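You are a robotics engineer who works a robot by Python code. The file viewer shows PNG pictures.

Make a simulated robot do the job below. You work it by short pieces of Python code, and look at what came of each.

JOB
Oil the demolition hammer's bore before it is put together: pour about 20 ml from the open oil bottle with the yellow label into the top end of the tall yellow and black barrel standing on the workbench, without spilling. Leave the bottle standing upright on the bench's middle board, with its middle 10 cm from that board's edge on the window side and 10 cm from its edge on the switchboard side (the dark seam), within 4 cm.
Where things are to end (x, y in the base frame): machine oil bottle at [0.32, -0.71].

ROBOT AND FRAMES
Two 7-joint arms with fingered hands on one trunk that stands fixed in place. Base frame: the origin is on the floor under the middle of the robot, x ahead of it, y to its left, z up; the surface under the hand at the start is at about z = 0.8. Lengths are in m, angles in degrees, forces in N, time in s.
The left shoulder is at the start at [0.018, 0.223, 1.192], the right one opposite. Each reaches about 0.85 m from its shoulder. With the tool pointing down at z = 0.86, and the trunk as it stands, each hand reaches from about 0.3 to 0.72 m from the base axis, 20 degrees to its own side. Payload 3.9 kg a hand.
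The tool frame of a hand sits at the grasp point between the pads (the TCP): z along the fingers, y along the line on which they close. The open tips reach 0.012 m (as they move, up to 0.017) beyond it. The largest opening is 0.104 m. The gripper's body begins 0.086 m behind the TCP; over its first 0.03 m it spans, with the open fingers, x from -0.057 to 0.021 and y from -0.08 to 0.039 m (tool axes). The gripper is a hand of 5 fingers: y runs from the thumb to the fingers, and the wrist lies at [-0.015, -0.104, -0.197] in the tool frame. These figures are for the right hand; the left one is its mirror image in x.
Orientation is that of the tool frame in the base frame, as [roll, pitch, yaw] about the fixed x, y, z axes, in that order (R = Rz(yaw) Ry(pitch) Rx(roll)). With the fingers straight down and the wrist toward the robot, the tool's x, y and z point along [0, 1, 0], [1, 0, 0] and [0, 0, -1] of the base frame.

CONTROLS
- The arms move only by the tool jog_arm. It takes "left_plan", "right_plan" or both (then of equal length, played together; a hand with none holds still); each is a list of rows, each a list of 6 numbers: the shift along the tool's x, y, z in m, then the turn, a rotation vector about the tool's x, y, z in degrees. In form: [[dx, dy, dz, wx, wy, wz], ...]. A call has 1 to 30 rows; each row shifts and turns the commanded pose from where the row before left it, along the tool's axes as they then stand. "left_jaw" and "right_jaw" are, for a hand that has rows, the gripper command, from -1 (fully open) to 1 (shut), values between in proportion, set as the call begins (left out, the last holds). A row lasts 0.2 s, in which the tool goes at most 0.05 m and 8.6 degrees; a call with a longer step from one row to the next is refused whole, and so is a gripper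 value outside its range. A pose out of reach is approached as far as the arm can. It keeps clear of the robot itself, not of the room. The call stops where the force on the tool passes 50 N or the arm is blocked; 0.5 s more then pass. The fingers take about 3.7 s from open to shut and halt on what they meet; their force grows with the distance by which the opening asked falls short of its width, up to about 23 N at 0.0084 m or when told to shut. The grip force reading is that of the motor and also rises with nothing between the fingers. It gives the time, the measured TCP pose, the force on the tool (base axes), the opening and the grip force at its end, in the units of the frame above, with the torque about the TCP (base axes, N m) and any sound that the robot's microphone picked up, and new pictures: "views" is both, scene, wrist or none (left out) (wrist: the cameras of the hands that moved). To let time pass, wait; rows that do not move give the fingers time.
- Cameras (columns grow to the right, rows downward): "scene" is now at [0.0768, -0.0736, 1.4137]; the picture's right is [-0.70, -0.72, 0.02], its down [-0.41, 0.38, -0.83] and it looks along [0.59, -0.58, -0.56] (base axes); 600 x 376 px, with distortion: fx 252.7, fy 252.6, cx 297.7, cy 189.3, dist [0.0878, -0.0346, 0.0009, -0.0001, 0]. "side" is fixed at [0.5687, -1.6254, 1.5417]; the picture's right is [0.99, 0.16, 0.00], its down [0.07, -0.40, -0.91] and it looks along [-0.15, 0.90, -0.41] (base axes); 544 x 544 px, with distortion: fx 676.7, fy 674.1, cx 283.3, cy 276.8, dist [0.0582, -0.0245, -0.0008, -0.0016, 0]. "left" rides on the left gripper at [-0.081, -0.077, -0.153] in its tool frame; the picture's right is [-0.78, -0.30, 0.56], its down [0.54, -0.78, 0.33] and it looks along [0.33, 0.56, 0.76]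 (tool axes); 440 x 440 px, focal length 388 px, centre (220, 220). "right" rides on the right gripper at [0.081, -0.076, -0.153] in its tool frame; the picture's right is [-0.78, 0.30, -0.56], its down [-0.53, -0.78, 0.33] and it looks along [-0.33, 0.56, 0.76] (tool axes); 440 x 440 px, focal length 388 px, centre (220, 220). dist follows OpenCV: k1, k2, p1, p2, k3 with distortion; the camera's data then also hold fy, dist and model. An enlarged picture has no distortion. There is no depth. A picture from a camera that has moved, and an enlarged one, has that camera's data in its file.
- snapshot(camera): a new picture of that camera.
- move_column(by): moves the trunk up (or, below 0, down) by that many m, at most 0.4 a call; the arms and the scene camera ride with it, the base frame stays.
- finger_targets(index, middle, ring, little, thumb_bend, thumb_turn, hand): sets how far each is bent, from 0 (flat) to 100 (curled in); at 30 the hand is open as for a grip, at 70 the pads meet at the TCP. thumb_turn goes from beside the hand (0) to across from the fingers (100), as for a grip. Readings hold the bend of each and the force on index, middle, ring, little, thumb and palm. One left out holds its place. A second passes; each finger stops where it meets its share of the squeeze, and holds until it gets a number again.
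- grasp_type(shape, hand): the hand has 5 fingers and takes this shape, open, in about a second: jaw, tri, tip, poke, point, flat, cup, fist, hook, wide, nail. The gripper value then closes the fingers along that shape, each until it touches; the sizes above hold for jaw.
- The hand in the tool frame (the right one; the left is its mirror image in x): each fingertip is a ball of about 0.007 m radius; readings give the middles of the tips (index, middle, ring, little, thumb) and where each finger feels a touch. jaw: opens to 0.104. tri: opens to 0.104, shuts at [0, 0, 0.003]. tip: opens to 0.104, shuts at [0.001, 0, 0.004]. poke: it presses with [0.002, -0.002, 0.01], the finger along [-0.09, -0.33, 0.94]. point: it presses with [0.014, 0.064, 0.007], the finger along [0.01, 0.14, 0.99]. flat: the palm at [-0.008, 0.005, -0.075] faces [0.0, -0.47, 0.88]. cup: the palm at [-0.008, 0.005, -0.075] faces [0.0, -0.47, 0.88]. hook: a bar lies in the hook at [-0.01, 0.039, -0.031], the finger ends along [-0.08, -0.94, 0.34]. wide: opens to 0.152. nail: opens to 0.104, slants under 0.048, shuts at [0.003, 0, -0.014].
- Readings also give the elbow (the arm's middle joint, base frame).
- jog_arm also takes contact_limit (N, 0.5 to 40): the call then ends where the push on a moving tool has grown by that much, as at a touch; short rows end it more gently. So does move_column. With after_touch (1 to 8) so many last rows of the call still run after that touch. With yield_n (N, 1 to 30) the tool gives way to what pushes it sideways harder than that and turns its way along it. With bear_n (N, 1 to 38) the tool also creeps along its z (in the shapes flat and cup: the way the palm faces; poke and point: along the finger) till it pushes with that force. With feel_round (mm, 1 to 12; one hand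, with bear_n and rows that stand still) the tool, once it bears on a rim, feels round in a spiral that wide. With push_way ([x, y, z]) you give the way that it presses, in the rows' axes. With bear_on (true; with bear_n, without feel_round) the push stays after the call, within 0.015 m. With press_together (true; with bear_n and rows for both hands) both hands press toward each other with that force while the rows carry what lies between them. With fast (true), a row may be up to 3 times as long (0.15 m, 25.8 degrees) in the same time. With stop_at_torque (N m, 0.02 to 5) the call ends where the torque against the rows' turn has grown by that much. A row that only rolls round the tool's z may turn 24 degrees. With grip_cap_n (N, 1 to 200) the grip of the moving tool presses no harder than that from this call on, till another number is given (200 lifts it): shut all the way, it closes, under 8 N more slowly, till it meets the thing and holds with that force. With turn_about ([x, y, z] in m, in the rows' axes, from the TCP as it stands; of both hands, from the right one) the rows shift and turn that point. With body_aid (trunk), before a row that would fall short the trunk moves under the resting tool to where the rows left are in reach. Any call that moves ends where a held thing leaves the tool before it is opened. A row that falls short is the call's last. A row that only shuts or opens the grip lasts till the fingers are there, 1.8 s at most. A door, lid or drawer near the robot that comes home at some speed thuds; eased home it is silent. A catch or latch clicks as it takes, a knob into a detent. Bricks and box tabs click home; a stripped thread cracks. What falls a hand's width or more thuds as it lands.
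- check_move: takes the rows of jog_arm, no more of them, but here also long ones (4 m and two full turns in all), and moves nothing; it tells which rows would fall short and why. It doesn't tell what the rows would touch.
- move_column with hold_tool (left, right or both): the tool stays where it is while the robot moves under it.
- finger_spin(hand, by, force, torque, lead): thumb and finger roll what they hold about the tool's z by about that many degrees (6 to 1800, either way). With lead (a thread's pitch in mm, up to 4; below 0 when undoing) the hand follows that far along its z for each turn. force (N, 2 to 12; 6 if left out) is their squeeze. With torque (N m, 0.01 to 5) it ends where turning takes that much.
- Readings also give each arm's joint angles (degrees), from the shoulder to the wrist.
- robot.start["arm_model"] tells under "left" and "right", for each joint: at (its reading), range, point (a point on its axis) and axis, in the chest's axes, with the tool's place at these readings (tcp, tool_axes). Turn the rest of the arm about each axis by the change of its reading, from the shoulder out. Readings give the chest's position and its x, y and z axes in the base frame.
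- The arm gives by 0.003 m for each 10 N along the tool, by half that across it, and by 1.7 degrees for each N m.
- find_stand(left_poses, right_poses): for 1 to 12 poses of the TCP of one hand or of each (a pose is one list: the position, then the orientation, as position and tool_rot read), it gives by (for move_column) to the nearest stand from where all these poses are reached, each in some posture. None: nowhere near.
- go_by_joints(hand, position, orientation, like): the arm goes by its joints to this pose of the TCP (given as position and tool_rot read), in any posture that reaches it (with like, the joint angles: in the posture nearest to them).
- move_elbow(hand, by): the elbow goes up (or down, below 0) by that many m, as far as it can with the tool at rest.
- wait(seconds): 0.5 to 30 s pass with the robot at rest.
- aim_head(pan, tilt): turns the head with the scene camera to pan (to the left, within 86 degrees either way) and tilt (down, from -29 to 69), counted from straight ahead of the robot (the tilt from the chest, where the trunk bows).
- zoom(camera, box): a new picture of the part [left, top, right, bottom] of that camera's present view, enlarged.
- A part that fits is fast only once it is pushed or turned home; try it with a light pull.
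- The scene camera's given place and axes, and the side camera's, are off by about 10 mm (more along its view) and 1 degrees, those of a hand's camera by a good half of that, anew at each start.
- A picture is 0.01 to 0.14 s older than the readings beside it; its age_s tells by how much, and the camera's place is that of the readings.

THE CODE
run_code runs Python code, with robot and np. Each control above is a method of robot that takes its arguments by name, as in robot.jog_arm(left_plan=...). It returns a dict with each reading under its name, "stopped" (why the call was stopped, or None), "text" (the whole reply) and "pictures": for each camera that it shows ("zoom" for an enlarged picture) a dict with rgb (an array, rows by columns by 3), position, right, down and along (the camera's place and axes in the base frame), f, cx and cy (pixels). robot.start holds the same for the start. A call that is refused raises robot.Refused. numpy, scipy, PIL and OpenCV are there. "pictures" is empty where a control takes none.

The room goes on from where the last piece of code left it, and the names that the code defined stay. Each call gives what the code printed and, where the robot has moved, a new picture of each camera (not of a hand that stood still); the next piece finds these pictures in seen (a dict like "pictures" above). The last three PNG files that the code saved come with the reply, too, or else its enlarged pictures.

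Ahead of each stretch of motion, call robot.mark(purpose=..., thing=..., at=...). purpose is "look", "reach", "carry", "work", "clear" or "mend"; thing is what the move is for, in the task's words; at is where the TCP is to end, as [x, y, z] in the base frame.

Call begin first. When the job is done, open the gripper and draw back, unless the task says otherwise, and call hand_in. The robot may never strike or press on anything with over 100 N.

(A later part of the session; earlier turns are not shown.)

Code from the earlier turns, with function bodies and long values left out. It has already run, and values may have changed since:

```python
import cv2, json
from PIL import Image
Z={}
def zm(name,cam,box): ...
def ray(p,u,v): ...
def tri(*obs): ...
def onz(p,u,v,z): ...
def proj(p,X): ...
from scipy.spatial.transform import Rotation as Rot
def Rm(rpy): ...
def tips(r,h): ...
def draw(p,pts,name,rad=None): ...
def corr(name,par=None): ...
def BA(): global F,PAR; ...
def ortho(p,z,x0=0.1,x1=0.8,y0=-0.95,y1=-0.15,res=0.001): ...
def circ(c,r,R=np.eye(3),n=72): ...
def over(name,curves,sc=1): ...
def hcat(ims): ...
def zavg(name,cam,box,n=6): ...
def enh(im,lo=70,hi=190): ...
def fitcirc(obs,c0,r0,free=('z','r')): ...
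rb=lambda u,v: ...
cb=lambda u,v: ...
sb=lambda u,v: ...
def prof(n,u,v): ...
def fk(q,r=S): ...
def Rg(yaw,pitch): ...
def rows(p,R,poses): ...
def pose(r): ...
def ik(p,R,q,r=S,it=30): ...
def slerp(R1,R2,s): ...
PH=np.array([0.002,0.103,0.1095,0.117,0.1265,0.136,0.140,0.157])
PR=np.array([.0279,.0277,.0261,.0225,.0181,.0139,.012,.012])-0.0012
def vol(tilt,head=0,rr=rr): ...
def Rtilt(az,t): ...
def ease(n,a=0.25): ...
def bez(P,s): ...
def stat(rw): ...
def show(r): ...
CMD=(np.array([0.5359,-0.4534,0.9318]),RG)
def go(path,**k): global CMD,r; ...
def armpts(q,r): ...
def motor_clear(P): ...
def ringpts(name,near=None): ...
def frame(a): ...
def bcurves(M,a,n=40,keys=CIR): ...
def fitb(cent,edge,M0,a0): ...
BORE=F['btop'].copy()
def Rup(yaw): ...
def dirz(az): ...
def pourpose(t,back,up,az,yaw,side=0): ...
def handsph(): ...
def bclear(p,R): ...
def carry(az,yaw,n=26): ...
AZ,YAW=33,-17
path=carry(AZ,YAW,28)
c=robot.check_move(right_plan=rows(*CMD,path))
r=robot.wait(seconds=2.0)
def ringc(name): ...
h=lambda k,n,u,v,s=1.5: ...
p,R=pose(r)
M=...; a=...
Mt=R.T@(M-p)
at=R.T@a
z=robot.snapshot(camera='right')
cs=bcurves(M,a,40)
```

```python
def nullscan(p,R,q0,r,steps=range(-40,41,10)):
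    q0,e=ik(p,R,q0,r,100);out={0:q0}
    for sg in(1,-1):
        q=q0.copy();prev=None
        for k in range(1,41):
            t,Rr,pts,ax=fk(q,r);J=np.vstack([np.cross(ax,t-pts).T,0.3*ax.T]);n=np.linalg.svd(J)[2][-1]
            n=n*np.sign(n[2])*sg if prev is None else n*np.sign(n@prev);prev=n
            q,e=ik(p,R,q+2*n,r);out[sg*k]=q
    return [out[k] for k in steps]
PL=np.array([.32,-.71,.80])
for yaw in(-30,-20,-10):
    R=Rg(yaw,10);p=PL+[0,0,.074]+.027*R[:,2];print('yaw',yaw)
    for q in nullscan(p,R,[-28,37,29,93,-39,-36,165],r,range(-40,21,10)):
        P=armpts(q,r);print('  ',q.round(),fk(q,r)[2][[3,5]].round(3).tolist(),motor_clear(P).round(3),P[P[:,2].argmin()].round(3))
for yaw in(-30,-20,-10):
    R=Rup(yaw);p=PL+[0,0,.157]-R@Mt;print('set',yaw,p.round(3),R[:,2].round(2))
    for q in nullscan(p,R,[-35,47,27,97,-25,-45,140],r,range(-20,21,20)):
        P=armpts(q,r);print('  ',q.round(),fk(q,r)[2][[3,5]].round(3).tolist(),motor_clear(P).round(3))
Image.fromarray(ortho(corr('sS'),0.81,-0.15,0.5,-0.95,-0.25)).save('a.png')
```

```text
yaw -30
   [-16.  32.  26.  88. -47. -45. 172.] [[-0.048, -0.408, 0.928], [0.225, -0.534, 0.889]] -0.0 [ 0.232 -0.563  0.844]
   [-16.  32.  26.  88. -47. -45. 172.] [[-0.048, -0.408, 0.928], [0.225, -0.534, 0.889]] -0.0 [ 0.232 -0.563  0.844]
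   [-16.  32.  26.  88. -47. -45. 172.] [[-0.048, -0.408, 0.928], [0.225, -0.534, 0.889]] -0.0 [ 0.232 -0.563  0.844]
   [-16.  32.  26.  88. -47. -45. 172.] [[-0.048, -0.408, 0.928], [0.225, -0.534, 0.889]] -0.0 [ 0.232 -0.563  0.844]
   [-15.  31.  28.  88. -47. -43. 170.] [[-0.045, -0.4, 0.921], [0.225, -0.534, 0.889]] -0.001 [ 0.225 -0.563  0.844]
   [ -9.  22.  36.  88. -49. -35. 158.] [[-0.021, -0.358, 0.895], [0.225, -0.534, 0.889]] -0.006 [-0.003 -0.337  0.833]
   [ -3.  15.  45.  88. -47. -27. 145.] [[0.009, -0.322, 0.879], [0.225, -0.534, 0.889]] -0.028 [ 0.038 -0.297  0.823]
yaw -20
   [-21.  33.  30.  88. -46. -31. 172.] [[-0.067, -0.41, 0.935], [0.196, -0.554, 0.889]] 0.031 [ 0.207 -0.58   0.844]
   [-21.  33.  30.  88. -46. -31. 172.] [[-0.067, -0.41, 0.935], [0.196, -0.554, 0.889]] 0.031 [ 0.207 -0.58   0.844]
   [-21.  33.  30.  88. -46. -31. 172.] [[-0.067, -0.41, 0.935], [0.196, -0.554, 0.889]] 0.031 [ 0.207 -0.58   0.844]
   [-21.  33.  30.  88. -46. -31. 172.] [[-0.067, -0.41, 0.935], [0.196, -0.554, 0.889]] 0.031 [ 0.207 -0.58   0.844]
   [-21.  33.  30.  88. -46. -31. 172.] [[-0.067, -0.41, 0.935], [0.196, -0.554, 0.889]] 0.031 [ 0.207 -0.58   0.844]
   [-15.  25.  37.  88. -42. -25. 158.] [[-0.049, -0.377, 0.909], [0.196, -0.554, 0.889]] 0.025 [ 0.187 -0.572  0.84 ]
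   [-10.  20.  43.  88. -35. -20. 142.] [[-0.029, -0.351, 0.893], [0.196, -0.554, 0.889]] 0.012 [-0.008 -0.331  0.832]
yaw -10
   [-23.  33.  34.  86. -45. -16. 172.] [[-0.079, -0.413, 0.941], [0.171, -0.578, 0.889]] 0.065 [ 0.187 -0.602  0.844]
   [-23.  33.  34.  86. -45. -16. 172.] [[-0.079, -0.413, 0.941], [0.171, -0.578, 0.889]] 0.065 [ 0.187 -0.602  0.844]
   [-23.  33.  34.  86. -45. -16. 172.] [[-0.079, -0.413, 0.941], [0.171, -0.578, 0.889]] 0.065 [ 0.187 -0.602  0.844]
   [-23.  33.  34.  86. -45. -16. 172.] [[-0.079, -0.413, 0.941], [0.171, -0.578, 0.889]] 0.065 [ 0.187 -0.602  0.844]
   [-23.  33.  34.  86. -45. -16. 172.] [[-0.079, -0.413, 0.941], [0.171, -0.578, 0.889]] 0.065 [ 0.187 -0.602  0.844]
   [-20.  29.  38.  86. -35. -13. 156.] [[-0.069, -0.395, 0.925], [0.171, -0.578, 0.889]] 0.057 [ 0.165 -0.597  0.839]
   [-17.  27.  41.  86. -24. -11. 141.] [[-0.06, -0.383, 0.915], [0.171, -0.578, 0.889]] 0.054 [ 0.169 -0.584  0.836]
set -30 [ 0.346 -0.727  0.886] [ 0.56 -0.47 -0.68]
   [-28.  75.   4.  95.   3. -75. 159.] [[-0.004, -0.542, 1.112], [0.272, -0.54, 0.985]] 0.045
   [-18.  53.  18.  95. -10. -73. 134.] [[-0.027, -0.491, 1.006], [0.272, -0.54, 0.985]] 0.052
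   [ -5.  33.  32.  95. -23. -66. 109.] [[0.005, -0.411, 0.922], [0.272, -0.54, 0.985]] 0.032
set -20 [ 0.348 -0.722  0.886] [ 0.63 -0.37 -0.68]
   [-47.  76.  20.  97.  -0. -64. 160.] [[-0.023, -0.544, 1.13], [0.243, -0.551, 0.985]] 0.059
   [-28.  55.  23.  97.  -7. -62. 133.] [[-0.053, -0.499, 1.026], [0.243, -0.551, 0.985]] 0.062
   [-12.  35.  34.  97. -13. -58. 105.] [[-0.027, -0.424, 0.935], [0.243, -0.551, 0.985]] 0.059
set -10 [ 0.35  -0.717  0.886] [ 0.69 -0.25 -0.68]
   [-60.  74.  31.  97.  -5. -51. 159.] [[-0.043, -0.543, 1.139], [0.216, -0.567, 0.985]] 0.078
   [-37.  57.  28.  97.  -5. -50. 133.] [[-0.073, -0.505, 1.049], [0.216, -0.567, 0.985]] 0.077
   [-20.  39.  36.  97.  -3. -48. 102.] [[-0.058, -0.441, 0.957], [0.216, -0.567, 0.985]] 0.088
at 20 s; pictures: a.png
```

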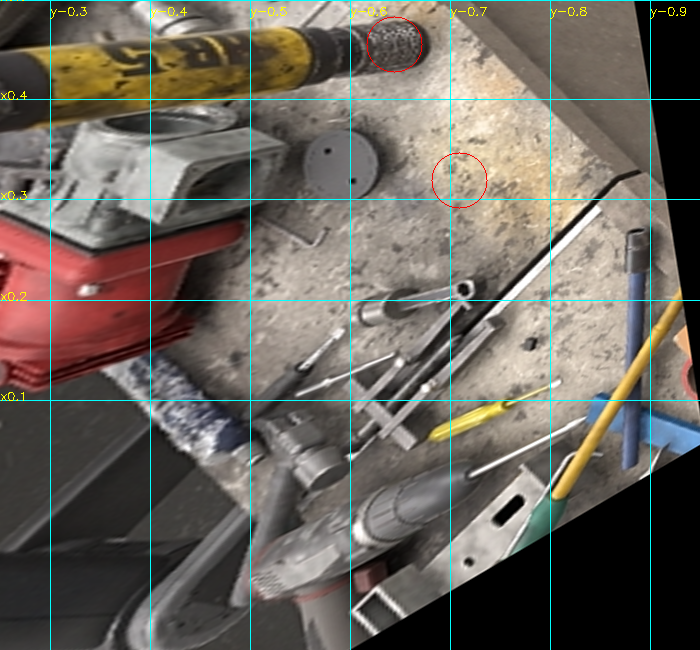

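```python
sm=lambda x:np.clip(x,0,1)**2*(3-2*np.clip(x,0,1))
Re=Rup(-13);pe=PL+[0,0,.157+0.02]-Re@Mt;n=18
path=[(bez([CMD[0],CMD[0]+[-.045,-.02,-.01],pe+[0,0,.1],pe],s),slerp(CMD[1],Re,sm((i+1)/n/0.8))) for i,s in enumerate(ease(n,.4))]
print([bclear(*x) for x in path],stat(rows(*CMD,path)))
c=robot.check_move(right_plan=rows(*CMD,path));print(c['text'])
if 'every row is in reach' in c['text'] and min(bclear(*x) for x in path)>0.015:
    robot.mark(purpose='mend',thing='oil bottle that slid in the grip: set it down on the middle board',at=(pe-[0,0,.02]).round(4).tolist())
    go(path);r6=r
    p,R=pose(r);u,v=proj(corr('sS'),p+R@(Mt-.08*at))[0];u,v=int(u),int(v)
    zm('s7','side',[u-65,v-65,u+65,v+65]);Z['r7']=robot.snapshot(camera='right')['pictures']['right']
    u,v=proj(corr('cS'),p+R@(Mt-.08*at))[0];u,v=int(u),int(v);zm('c7','scene',[u-56,v-35,u+56,v+35])
    cs=bcurves(p+R@Mt,R@at,40)
    Image.fromarray(hcat([over('s7',cs,1.3),over('r7',cs,1.6)])).save('a.png');Image.fromarray(over('c7',cs,1.5)).save('c7.png')
```

```text
[0.0228, 0.0251, 0.0286, 0.0327, 0.0371, 0.0415, 0.0459, 0.0494, 0.0531, 0.0583, 0.0653, 0.0698, 0.07, 0.07, 0.0701, 0.0701, 0.0701, 0.0701] (18, np.float64(0.0185), np.float64(4.2))
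every row is in reach
right fingertips at the last pose, as now bent (base frame): [[0.352, -0.727, 0.911], [0.34, -0.736, 0.899], [0.325, -0.744, 0.891], [0.305, -0.741, 0.888], [0.353, -0.705, 0.903]]
(18, np.float64(0.0185), np.float64(4.2))
{'stopped': None, 'time': 24.2, 'right_position': [0.3482, -0.7182, 0.9046], 'right_tool_rot': [160.9, -43.7, 3.4], 'right_force': [-0.3, 0.7, -1.6], 'right_ft_torque': [0.0, -0.08, 0.04], 'right_opening': 0.0173, 'right_grip_force': 22.8, 'right_shape': 'jaw', 'right_bend': [72.0, 70.0, 61.0, 58.0, 62.0, 100.0], 'right_finger forces': [11.9, 0.1, 1.8, 4.8, 19.2, 1.4], 'right_fingertips': [[0.0063, 0.0043, 0.0007], [-0.0113, 0.0092, 0.001], [-0.027, 0.0207, 0.0005], [-0.0441, 0.0248, -0.0113], [0.002, -0.0098, 0.0002]], 'right_touch': [[0.0078, 0.0217, -0.054], None, [-0.0284, 0.0149, -0.0034], [-0.0426, 0.0208, -0.012], [-0.0019, -0.0191, -0.0239]], 'right_joint angles': [-26.0, 47.4, 33.5, 99.8, -3.2, -54.2, 114.2], 'right_elbow': [-0.0669, -0.4716, 0.9939], "right joints allow a turn about the tool's z of": [150.0, -340.0], 'chest position': [-0.0226, -0.0037, 1.1931]}
err mm [-1.3  0.2 -1.5] deg [-0.01  0.26  0.17]
s7 (544, 544, 3) 2834.7 540.1 -290.3
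c7 (377, 600, 3) 1366.4 -178.2 55.7
at 24 s; pictures: scene, right, side, s7.png, a.png, c7.png
```

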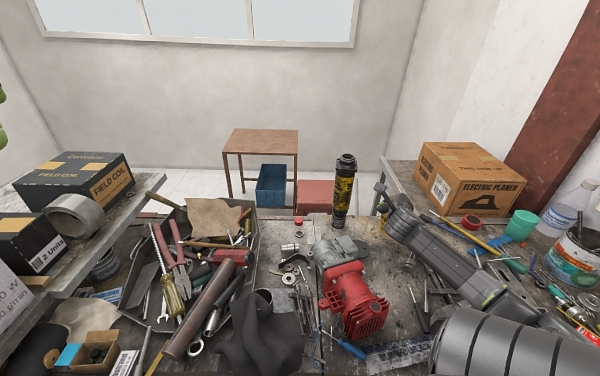

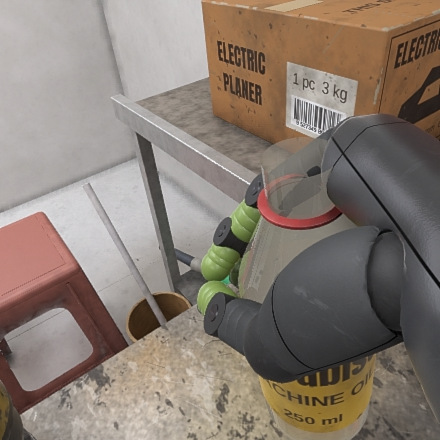

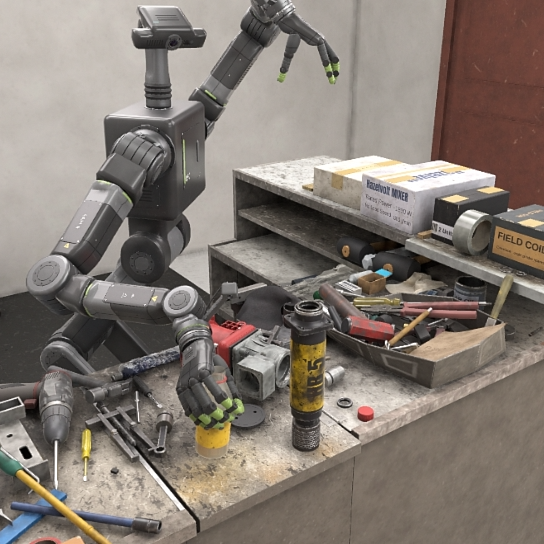

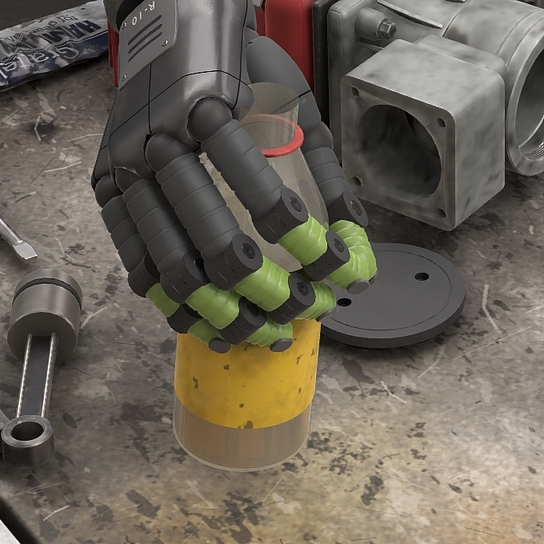

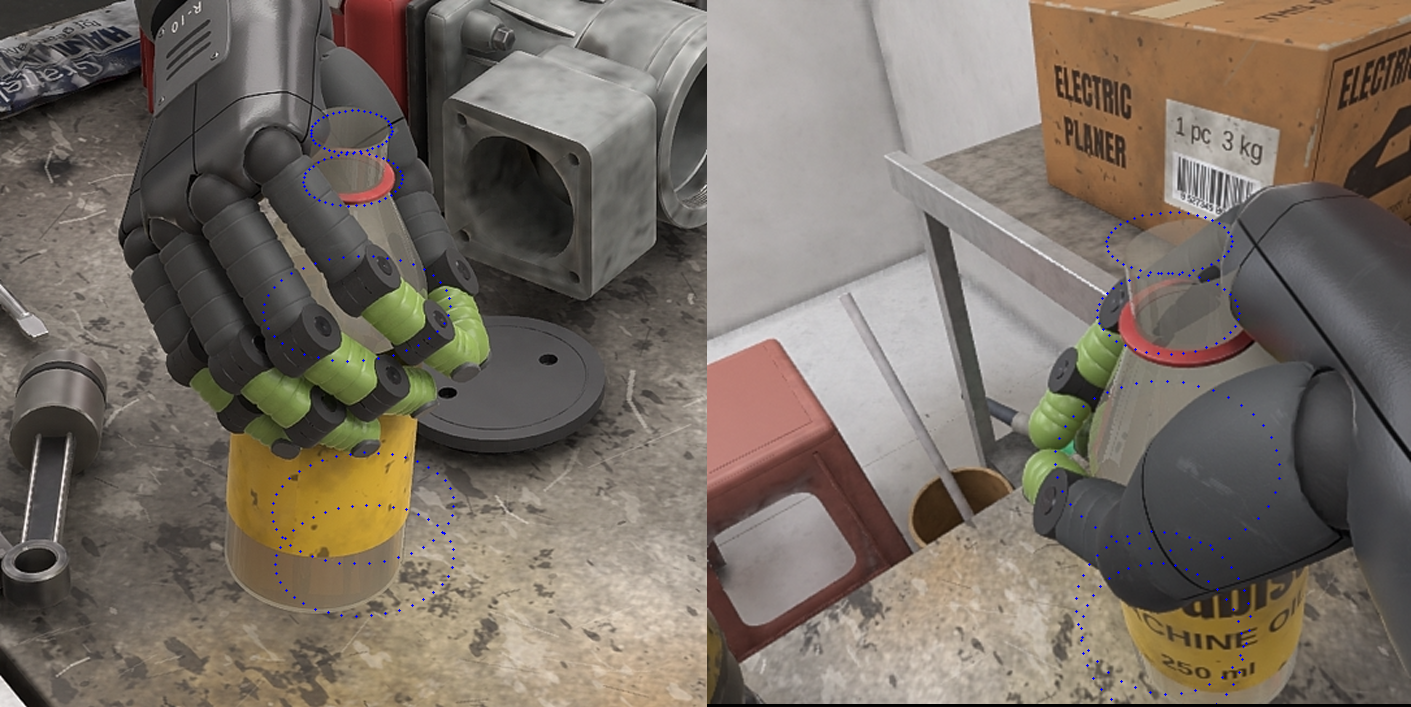

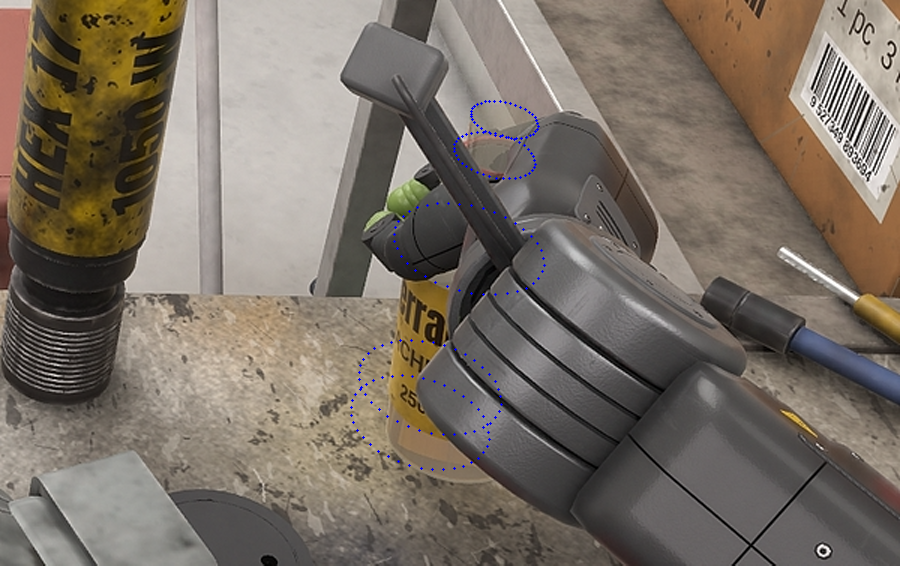

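```python
p,R=pose(r)
M,a=fitb([('ring','s7',266,135,2),('mouth','s7',268,99,3),('ring','r7',301,202,5)],
 [('lb','s7',243,427,1.5),('base','s7',240,471,1.5),('base','s7',173,428,1.5),('base','s7',311,432,1.5),('lb','r7',315,433,5),('base','c7',260,288,2),('base','c7',310,322,2)],p+R@Mt,R@at)
Mt=R.T@(M-p);at=R.T@a;print(M,a,np.degrees(np.arccos(a[2])),'base',M-.157*a)
ax=np.cross(a,[0,0,1.]);Re=Rot.from_rotvec(ax/np.linalg.norm(ax)*np.arcsin(np.linalg.norm(ax))).as_matrix()@CMD[1]
off=p-CMD[0];pe=np.array([.318,-.71,.80])+[0,0,.157]-Re@Mt-off
if np.degrees(np.arccos(a[2]))<9:
    robot.mark(purpose='mend',thing='oil bottle that slid in the grip: set it down on the middle board',at=pe.round(4).tolist())
    pa=pe+[0,0,.006]
    path=[(CMD[0]+(pa-CMD[0])*s,slerp(CMD[1],Re,s)) for s in(.25,.65,1)]+[(pe+[0,0,z],Re) for z in(.0035,.0015,0,-.0015,-.003)]
    go(path,contact_limit=3.0);print(r['text'].split('\n')[0])
    zm('s8','side',[155,348,285,478])
```

```text
res [-0.4 -0.8  0.1 -0.9 -1.  -0.9 -1.7  0.5  0.1  0.7 -0.2 -1.4 -0.2]
[ 0.31751198 -0.70696118  0.97576492] [0.09545572 0.03207629 0.99491674] 5.779536272549388 base [ 0.30252543 -0.71199716  0.81956299]
(8, np.float64(0.0049), np.float64(2.31))
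{'stopped': "stopped in row 8 (right hand): the force on the tool changed by as much as was asked; the commanded pose now lies on the row's line, as far along as the tool got", 'time': 26.5, 'right_position': [0.3568, -0.7206, 0.8901], 'right_tool_rot': [163.3, -49.3, 1.7], 'right_force': [-0.1, 0.1, -0.2], 'right_ft_torque': [-0.02, -0.02, -0.01], 'right_opening': 0.0171, 'right_grip_force': 23.1, 'right_shape': 'jaw', 'right_bend': [72.0, 70.0, 61.0, 58.0, 62.0, 100.0], 'right_finger forces': [11.2, 0.1, 1.9, 4.5, 17.5, 1.5], 'right_fingertips': [[0.0063, 0.0043, 0.0007], [-0.0113, 0.0092, 0.001], [-0.027, 0.0207, 0.0005], [-0.0441, 0.0248, -0.0113], [0.002, -0.0098, 0.0002]], 'right_touch': [[0.0083, 0.0213, -0.0549], None, [-0.029, 0.0157, -0.0039], [-0.0424, 0.0209, -0.012], [-0.0019, -0.0186, -0.0252]], 'right_joint angles': [-22.9, 44.1, 32.3, 96.4, -5.9, -48.2, 117.7], 'right_elbow': [-0.0616, -0.4577, 0.9802], "right joints allow a turn about the tool's z of": [200.0, -330.0], 'chest position': [-0.023, -0.003, 1.194]}
err mm [0. 0. 0.] deg [0. 0. 0.]
time: 26.5
s8 (544, 544, 3) 2834.7 536.0 -298.6
at 26 s; pictures: scene, right, side, s8.png
```

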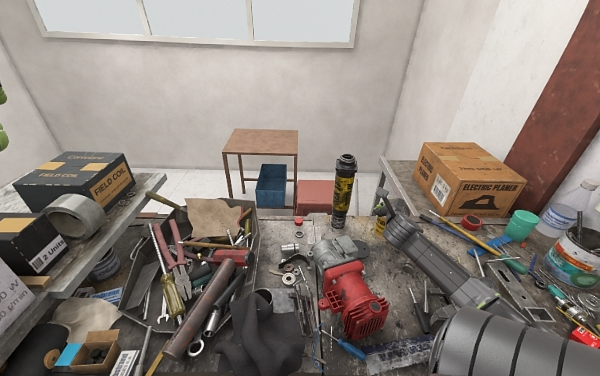

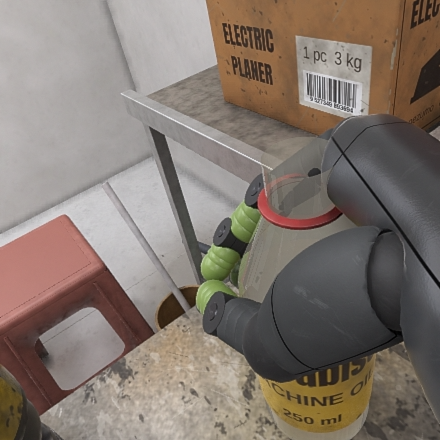

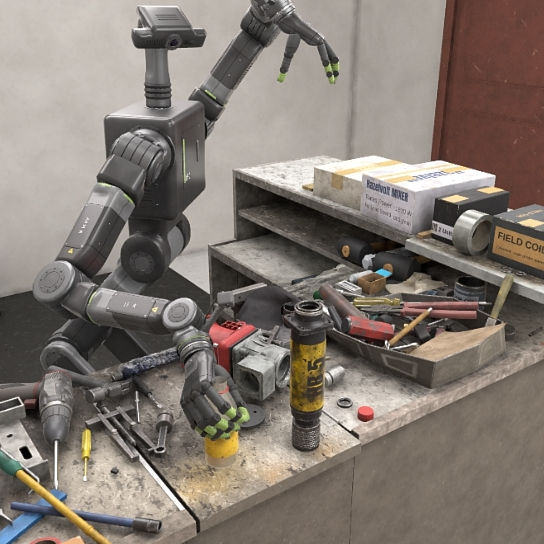

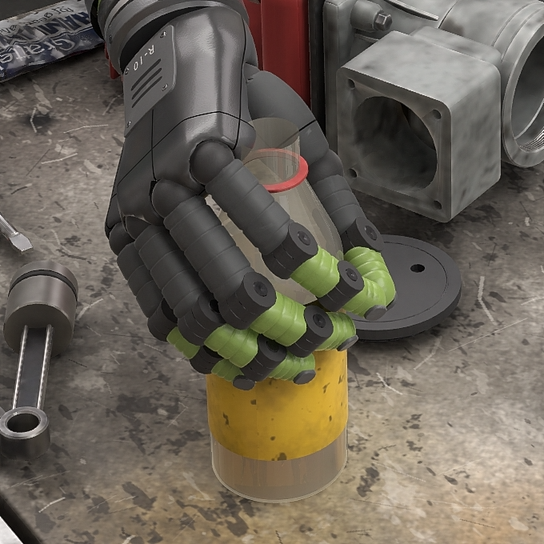

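```python
robot.mark(purpose='mend',thing='oil bottle: let go to grip it anew',at=CMD[0].round(4).tolist())
go([CMD]*6,right_jaw=-0.85)
if r['right_opening']<0.085: r=robot.wait(seconds=1.0);show(r)
r9=r
zm('s9','side',[155,348,285,478]);zavg('r9','right',[200,110,440,440],2);zm('c9','scene',[335,175,447,245])
print(fk(r['right_joint angles'],r)[0])
```

```text
(6, np.float64(0.0), np.float64(0.0))
{'stopped': None, 'time': 29.2, 'right_position': [0.3568, -0.7206, 0.89], 'right_tool_rot': [163.4, -49.3, 1.6], 'right_force': [-0.4, 0.6, 1.0], 'right_mean force': [-0.25, -0.05, 0.38], 'right_ft_torque': [0.01, 0.0, 0.0], 'right_opening': 0.0955, 'right_grip_force': 0.1, 'right_shape': 'jaw', 'right_bend': [34.0, 33.0, 33.0, 34.0, 34.0, 98.0], 'right_finger forces': [0.1, 0.0, 0.0, 0.0, 0.1, 0.2], 'right_fingertips': [[0.0056, 0.0499, 0.0053], [-0.0117, 0.0555, 0.0044], [-0.0271, 0.0561, 0.0013], [-0.0424, 0.0546, -0.018], [-0.0002, -0.0556, 0.0036]], 'right_joint angles': [-22.9, 44.1, 32.3, 96.4, -5.9, -48.2, 117.7], 'right_elbow': [-0.0616, -0.4577, 0.9802], "right joints allow a turn about the tool's z of": [200.0, -330.0], 'chest position': [-0.023, -0.0031, 1.194]}
err mm [ 0.   0.  -0.1] deg [ 0.07  0.   -0.02]
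s9 (544, 544, 3) 2834.7 536.0 -298.6
c9 (377, 600, 3) 1366.4 -193.9 77.1
[ 0.35705986 -0.7188832   0.89301477]
at 29 s; pictures: scene, right, side, s9.png, c9.png
```

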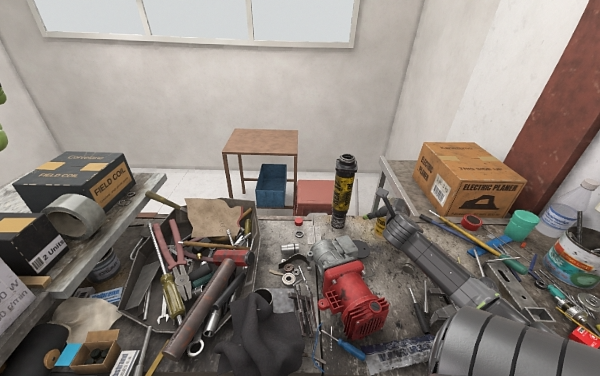

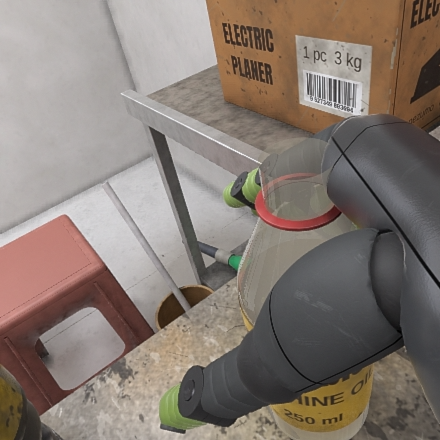

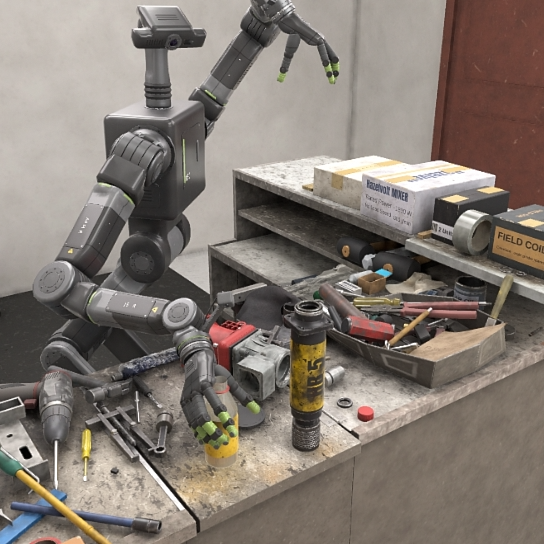

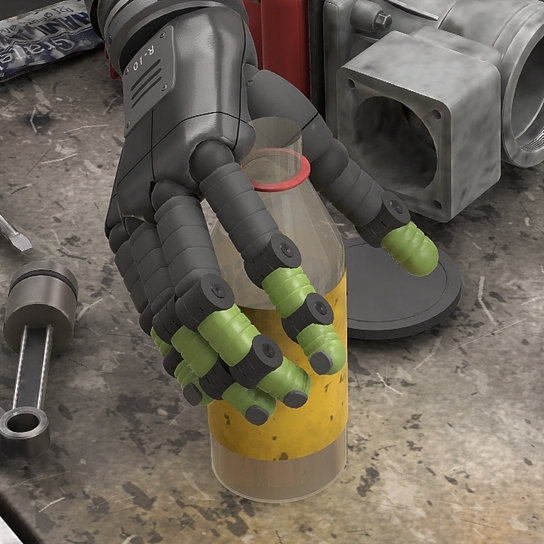

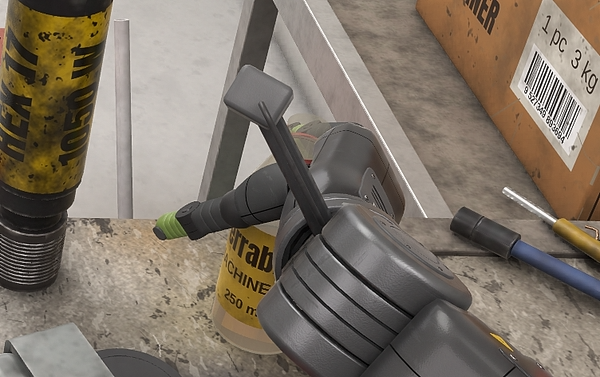

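```python
print(onz(corr('s9'),276,170,.9407),fitcirc([('s9',279,502),('s9',211,456),('s9',348,460),('s9',235,490),('s9',325,490),('c9',212,318),('c9',260,354)],[.318,-.71,.802],.0278,('x','y')))
B2=np.array([fitcirc([('s9',279,502),('s9',211,456),('s9',348,460),('c9',212,318),('c9',260,354)],[.318,-.71,.802],.0278,('x','y'))[0][k] for k in 'xy'])
def openhand():
    o=[]
    def seg(a,b,r0,r1):
        for s in np.linspace(0,1,8):o.append([*(np.array(a)*(1-s)+s*np.array(b)),r0*(1-s)+s*r1])
    seg([0,-.0556,.003],[0,-.043,-.055],.008,.011);seg([0,-.04,-.065],[0,-.028,-.095],.015,.016)
    for x,zt,ym in((.006,.004,.03),(-.011,.004,.03),(-.028,.001,.026),(-.043,-.018,.019)):
        seg([x,.055,zt],[x,ym+.015,-.042],.008,.009);seg([x,ym+.015,-.042],[x,ym,-.088],.009,.01);seg([x,ym-.015,-.085],[x*.8,-.045,-.13],.013,.018)
    return np.array(o)
def hclear(p,R,Bxy):
    H=openhand();P=p+H[:,:3]@R.T;rad=np.linalg.norm(P[:,:2]-Bxy,axis=1);zz=np.linspace(.002,.157,156);ro=np.interp(zz,PH,PR+.0012);ro[(zz>.138)&(zz<.142)]=.0147
    d=np.hypot(np.maximum(0,rad[:,None]-ro),P[:,2:3]-.8-zz).min(1)-H[:,3];return round(float(d.min()),4),int(d.argmin()//8)
p,R=pose(r);pc=(p+fk(r['right_joint angles'],r)[0])/2;CMD=(pc,R)
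RG2=Rg(-17,9);g=np.array([0,0,-.026]);G1=np.array([*B2,.878]);G0=pc+R@g;pG2=G1-RG2@g
print(B2,G0,G1,Rot.from_matrix(R.T@RG2).magnitude()*57.3)
back=-0.022*dirz(-17)+0.004*dirz(-107)
path=[]
for s in ease(12,.35):
    Rr=slerp(R,RG2,s);path.append((bez([G0,G0+back,G1+back*0.8,G1],s)-Rr@g,Rr))
print(hclear(pc,R,B2),[hclear(*x,B2) for x in path],stat(rows(*CMD,path)))
q=np.array(r['right_joint angles'])
for x in path:q,e=ik(*x,q,r)
P=armpts(q,r);print(q.round(),fk(q,r)[2][[3,5]].round(3),motor_clear(P),P[P[:,2].argmin()])
print(robot.check_move(right_plan=rows(*CMD,path))['text'])
print('drill top',tri((corr('sS'),58,372),(corr('cS'),420,370)))
```

```text
[ 0.3217 -0.7095  0.9407] ({'x': 0.3194, 'y': -0.7094, 'z': 0.802, 'r': 0.0278}, array([-0.42,  0.89, -0.07, -1.7 ,  0.03, -0.92, -1.5 ]))
[ 0.3191 -0.7102] [ 0.33783993 -0.71284404  0.90775532] [ 0.3191 -0.7102  0.878 ] 32.29261086207066
(-0.0014, 4) [(0.0004, 4), (0.005, 4), (0.0099, 0), (0.0098, 0), (0.0103, 0), (0.0108, 0), (0.011, 0), (0.011, 0), (0.0109, 0), (0.0081, 11), (0.0051, 11), (0.004, 11)] (12, np.float64(0.0053), np.float64(3.6))
[-10.  20.  45.  87. -26. -15. 133.] [[-0.03  -0.348  0.893]
 [ 0.186 -0.56   0.89 ]] 0.017519675494265655 [-0.00776106 -0.32884239  0.83302806]
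every row is in reach
right fingertips at the last pose, as now bent (base frame): [[0.334, -0.768, 0.877], [0.329, -0.772, 0.86], [0.324, -0.771, 0.845], [0.304, -0.763, 0.832], [0.363, -0.666, 0.871]]
drill top (array([-0.0091, -0.4682,  0.7869]), [0.0802, 0.0802])
at 29 s; pictures: scene, side
```

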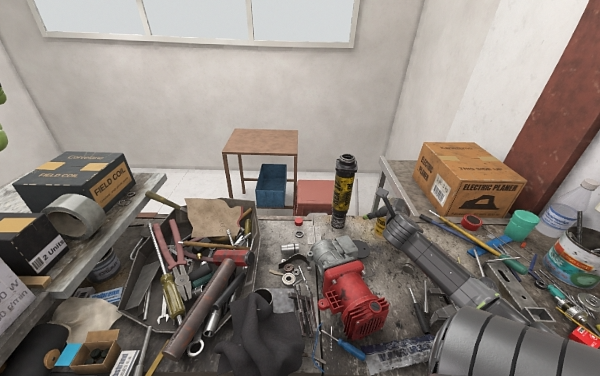

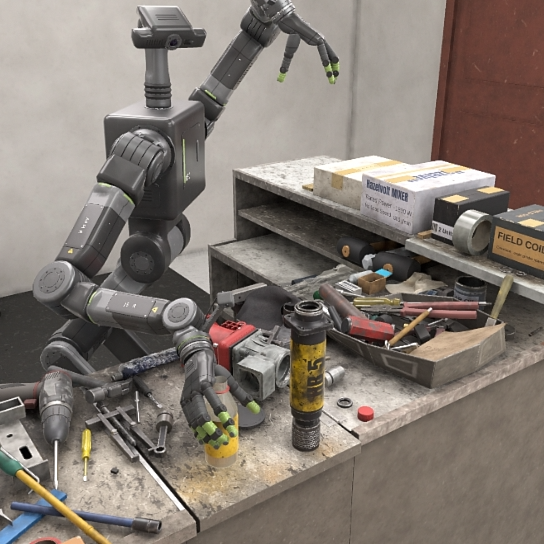

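```python
B2=np.array([.3198,-.7098]);RG2=Rg(-15,9.5);G1=np.array([*B2,.879]);pG2=G1-RG2@g
path=[]
for s in ease(12,.35):
    Rr=slerp(CMD[1],RG2,s);path.append((bez([G0,G0+back,G1+back*0.8,G1],s)-Rr@g,Rr))
robot.mark(purpose='mend',thing='oil bottle: new grip round its middle',at=pG2.round(4).tolist())
go(path);r10=r;print(fk(r['right_joint angles'],r)[0],motor_clear(armpts(r['right_joint angles'],r)))
zm('s10','side',[155,348,285,478]);zavg('r10','right',[60,60,380,380],3)
cs=bcurves(np.array([*B2,.9571]),np.array([0,0,1.]),40)
Image.fromarray(hcat([over('s10',cs,1.3),over('r10',cs,1.6)])).save('a.png')
```

```text
(12, np.float64(0.0052), np.float64(3.53))
{'stopped': None, 'time': 31.9, 'right_position': [0.3431, -0.7173, 0.8729], 'right_tool_rot': [178.6, -80.7, -13.5], 'right_force': [0.4, -0.1, -0.5], 'right_ft_torque': [-0.05, -0.03, -0.01], 'right_opening': 0.0955, 'right_grip_force': 0.0, 'right_shape': 'jaw', 'right_bend': [34.0, 33.0, 33.0, 34.0, 34.0, 98.0], 'right_finger forces': [0.1, 0.0, 0.0, 0.0, 0.0, 0.1], 'right_fingertips': [[0.0056, 0.0499, 0.0053], [-0.0117, 0.0555, 0.0044], [-0.0271, 0.0561, 0.0013], [-0.0424, 0.0546, -0.018], [-0.0002, -0.0556, 0.0036]], 'right_joint angles': [-11.7, 21.0, 44.7, 87.4, -22.5, -14.0, 131.2], 'right_elbow': [-0.0368, -0.3537, 0.8969], "right joints allow a turn about the tool's z of": [180.0, -120.0], 'chest position': [-0.0229, -0.0027, 1.1939]}
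err mm [-1.5 -0.9 -1.8] deg [-0.27 -0.14  0.12]
[ 0.34405776 -0.71605889  0.87539734] 0.025669431775971974
s10 (544, 544, 3) 2834.7 536.0 -298.6
at 32 s; pictures: scene, right, side, s10.png, a.png
```

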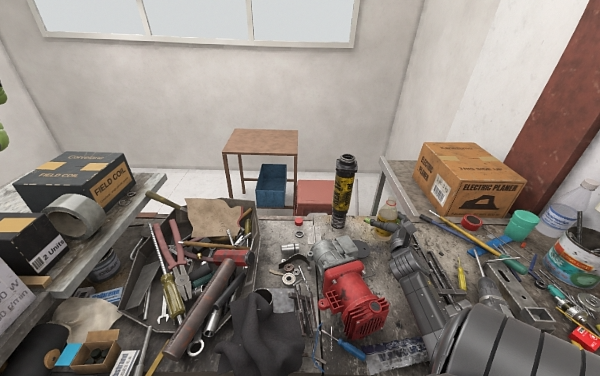

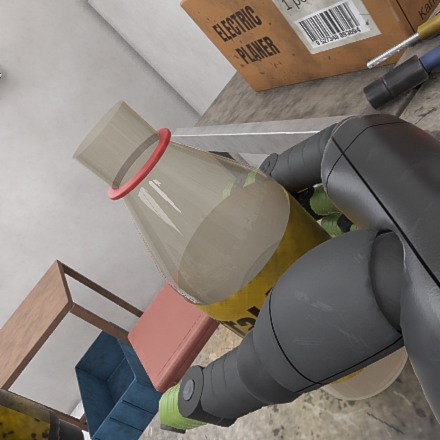

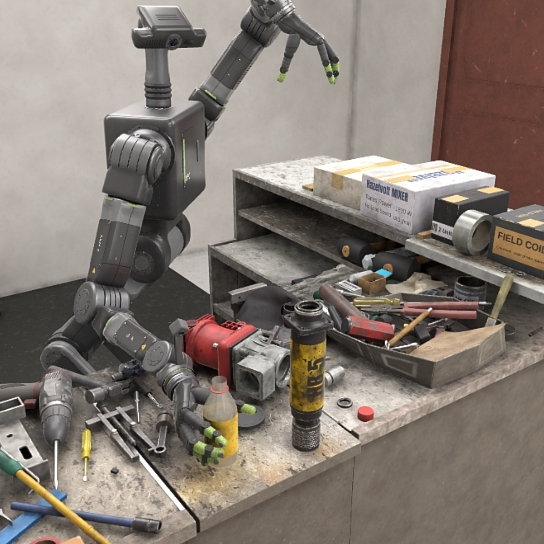

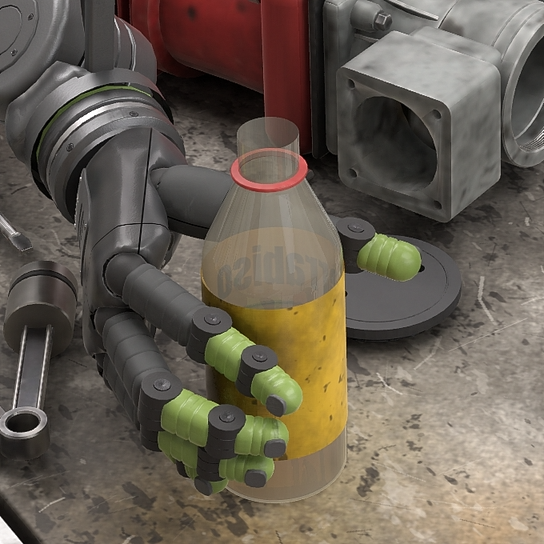

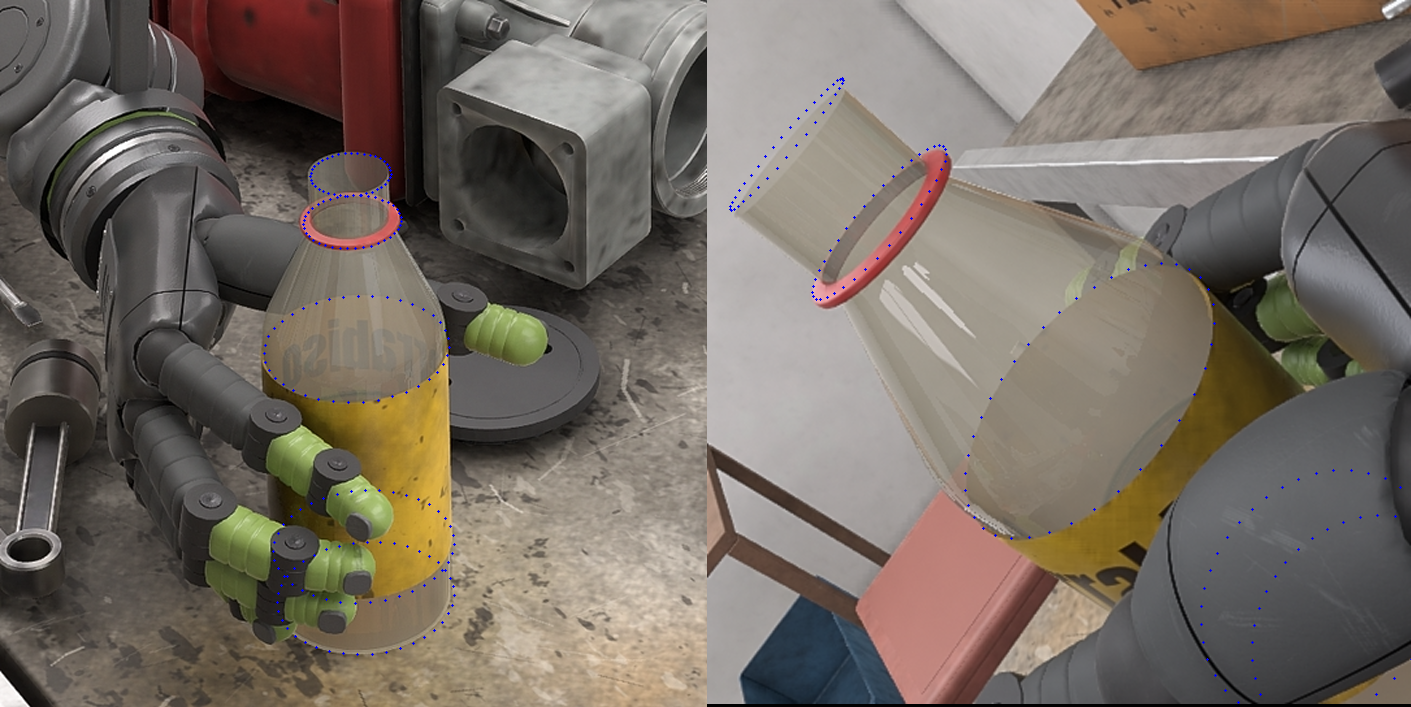

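```python
robot.mark(purpose='mend',thing='oil bottle: new grip round its middle',at=pG2.round(4).tolist())
go([CMD],right_jaw=1,grip_cap_n=14)
r=robot.wait(seconds=1.0);show(r);r11=r
zm('s11','side',[155,348,285,478]);zavg('r11','right',[60,60,380,380],3)
Image.fromarray(hcat([over('s11',cs,1.3),over('r11',cs,1.6)])).save('a.png')
```

```text
(1, np.float64(0.0), np.float64(0.0))
{'stopped': None, 'time': 35.4, 'right_position': [0.3435, -0.7176, 0.8731], 'right_tool_rot': [-179.5, -80.7, -15.6], 'right_force': [0.9, -0.2, 1.0], 'right_mean force': [0.03, -0.2, 0.06], 'right_ft_torque': [-0.02, -0.04, -0.01], 'right_opening': 0.0291, 'right_grip_force': 13.9, 'right_shape': 'jaw', 'right_bend': [62.0, 66.0, 59.0, 49.0, 55.0, 100.0], 'right_finger forces': [11.1, 2.8, 1.9, 0.1, 16.1, 0.0], 'right_fingertips': [[0.0058, 0.0181, 0.0026], [-0.0111, 0.0129, 0.0029], [-0.0275, 0.0224, 0.0002], [-0.043, 0.0359, -0.0116], [-0.0008, -0.0237, 0.0028]], 'right_touch': [[0.0084, 0.026, -0.0239], [-0.0124, 0.0144, -0.0054], [-0.0282, 0.0194, -0.0053], None, [-0.0003, -0.0282, -0.0203]], 'right_joint angles': [-11.7, 21.0, 44.7, 87.4, -22.2, -14.1, 131.3], 'right_elbow': [-0.0353, -0.3526, 0.8995], "right joints allow a turn about the tool's z of": [180.0, -120.0], 'chest position': [-0.0229, -0.0027, 1.1939]}
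err mm [-1.1 -1.2 -1.6] deg [ 0.03 -0.21 -0.11]
{'stopped': None, 'time': 36.4, 'right_position': [0.3435, -0.7176, 0.8731], 'right_tool_rot': [-179.0, -80.9, -16.1], 'right_force': [0.5, -0.2, -0.8], 'right_mean force': [0.07, -0.26, -0.27], 'right_ft_torque': [0.0, -0.07, 0.0], 'right_opening': 0.0291, 'right_grip_force': 14.4, 'right_shape': 'jaw', 'right_bend': [62.0, 66.0, 59.0, 49.0, 55.0, 100.0], 'right_finger forces': [10.9, 3.1, 2.2, 0.0, 16.1, 0.1], 'right_fingertips': [[0.0058, 0.0181, 0.0026], [-0.0111, 0.0129, 0.0029], [-0.0275, 0.0224, 0.0002], [-0.043, 0.0359, -0.0116], [-0.0008, -0.0237, 0.0028]], 'right_touch': [[0.0085, 0.0257, -0.0237], [-0.0117, 0.0153, -0.0058], [-0.0288, 0.0194, -0.0045], None, [0.0008, -0.0278, -0.021]], 'right_joint angles': [-11.6, 21.0, 44.7, 87.4, -22.3, -14.0, 131.3], 'right_elbow': [-0.036, -0.3505, 0.8971], 'chest position': [-0.0229, -0.0027, 1.1939]}
s11 (544, 544, 3) 2834.7 536.0 -298.6
at 36 s; pictures: scene, right, side, s11.png, a.png
```

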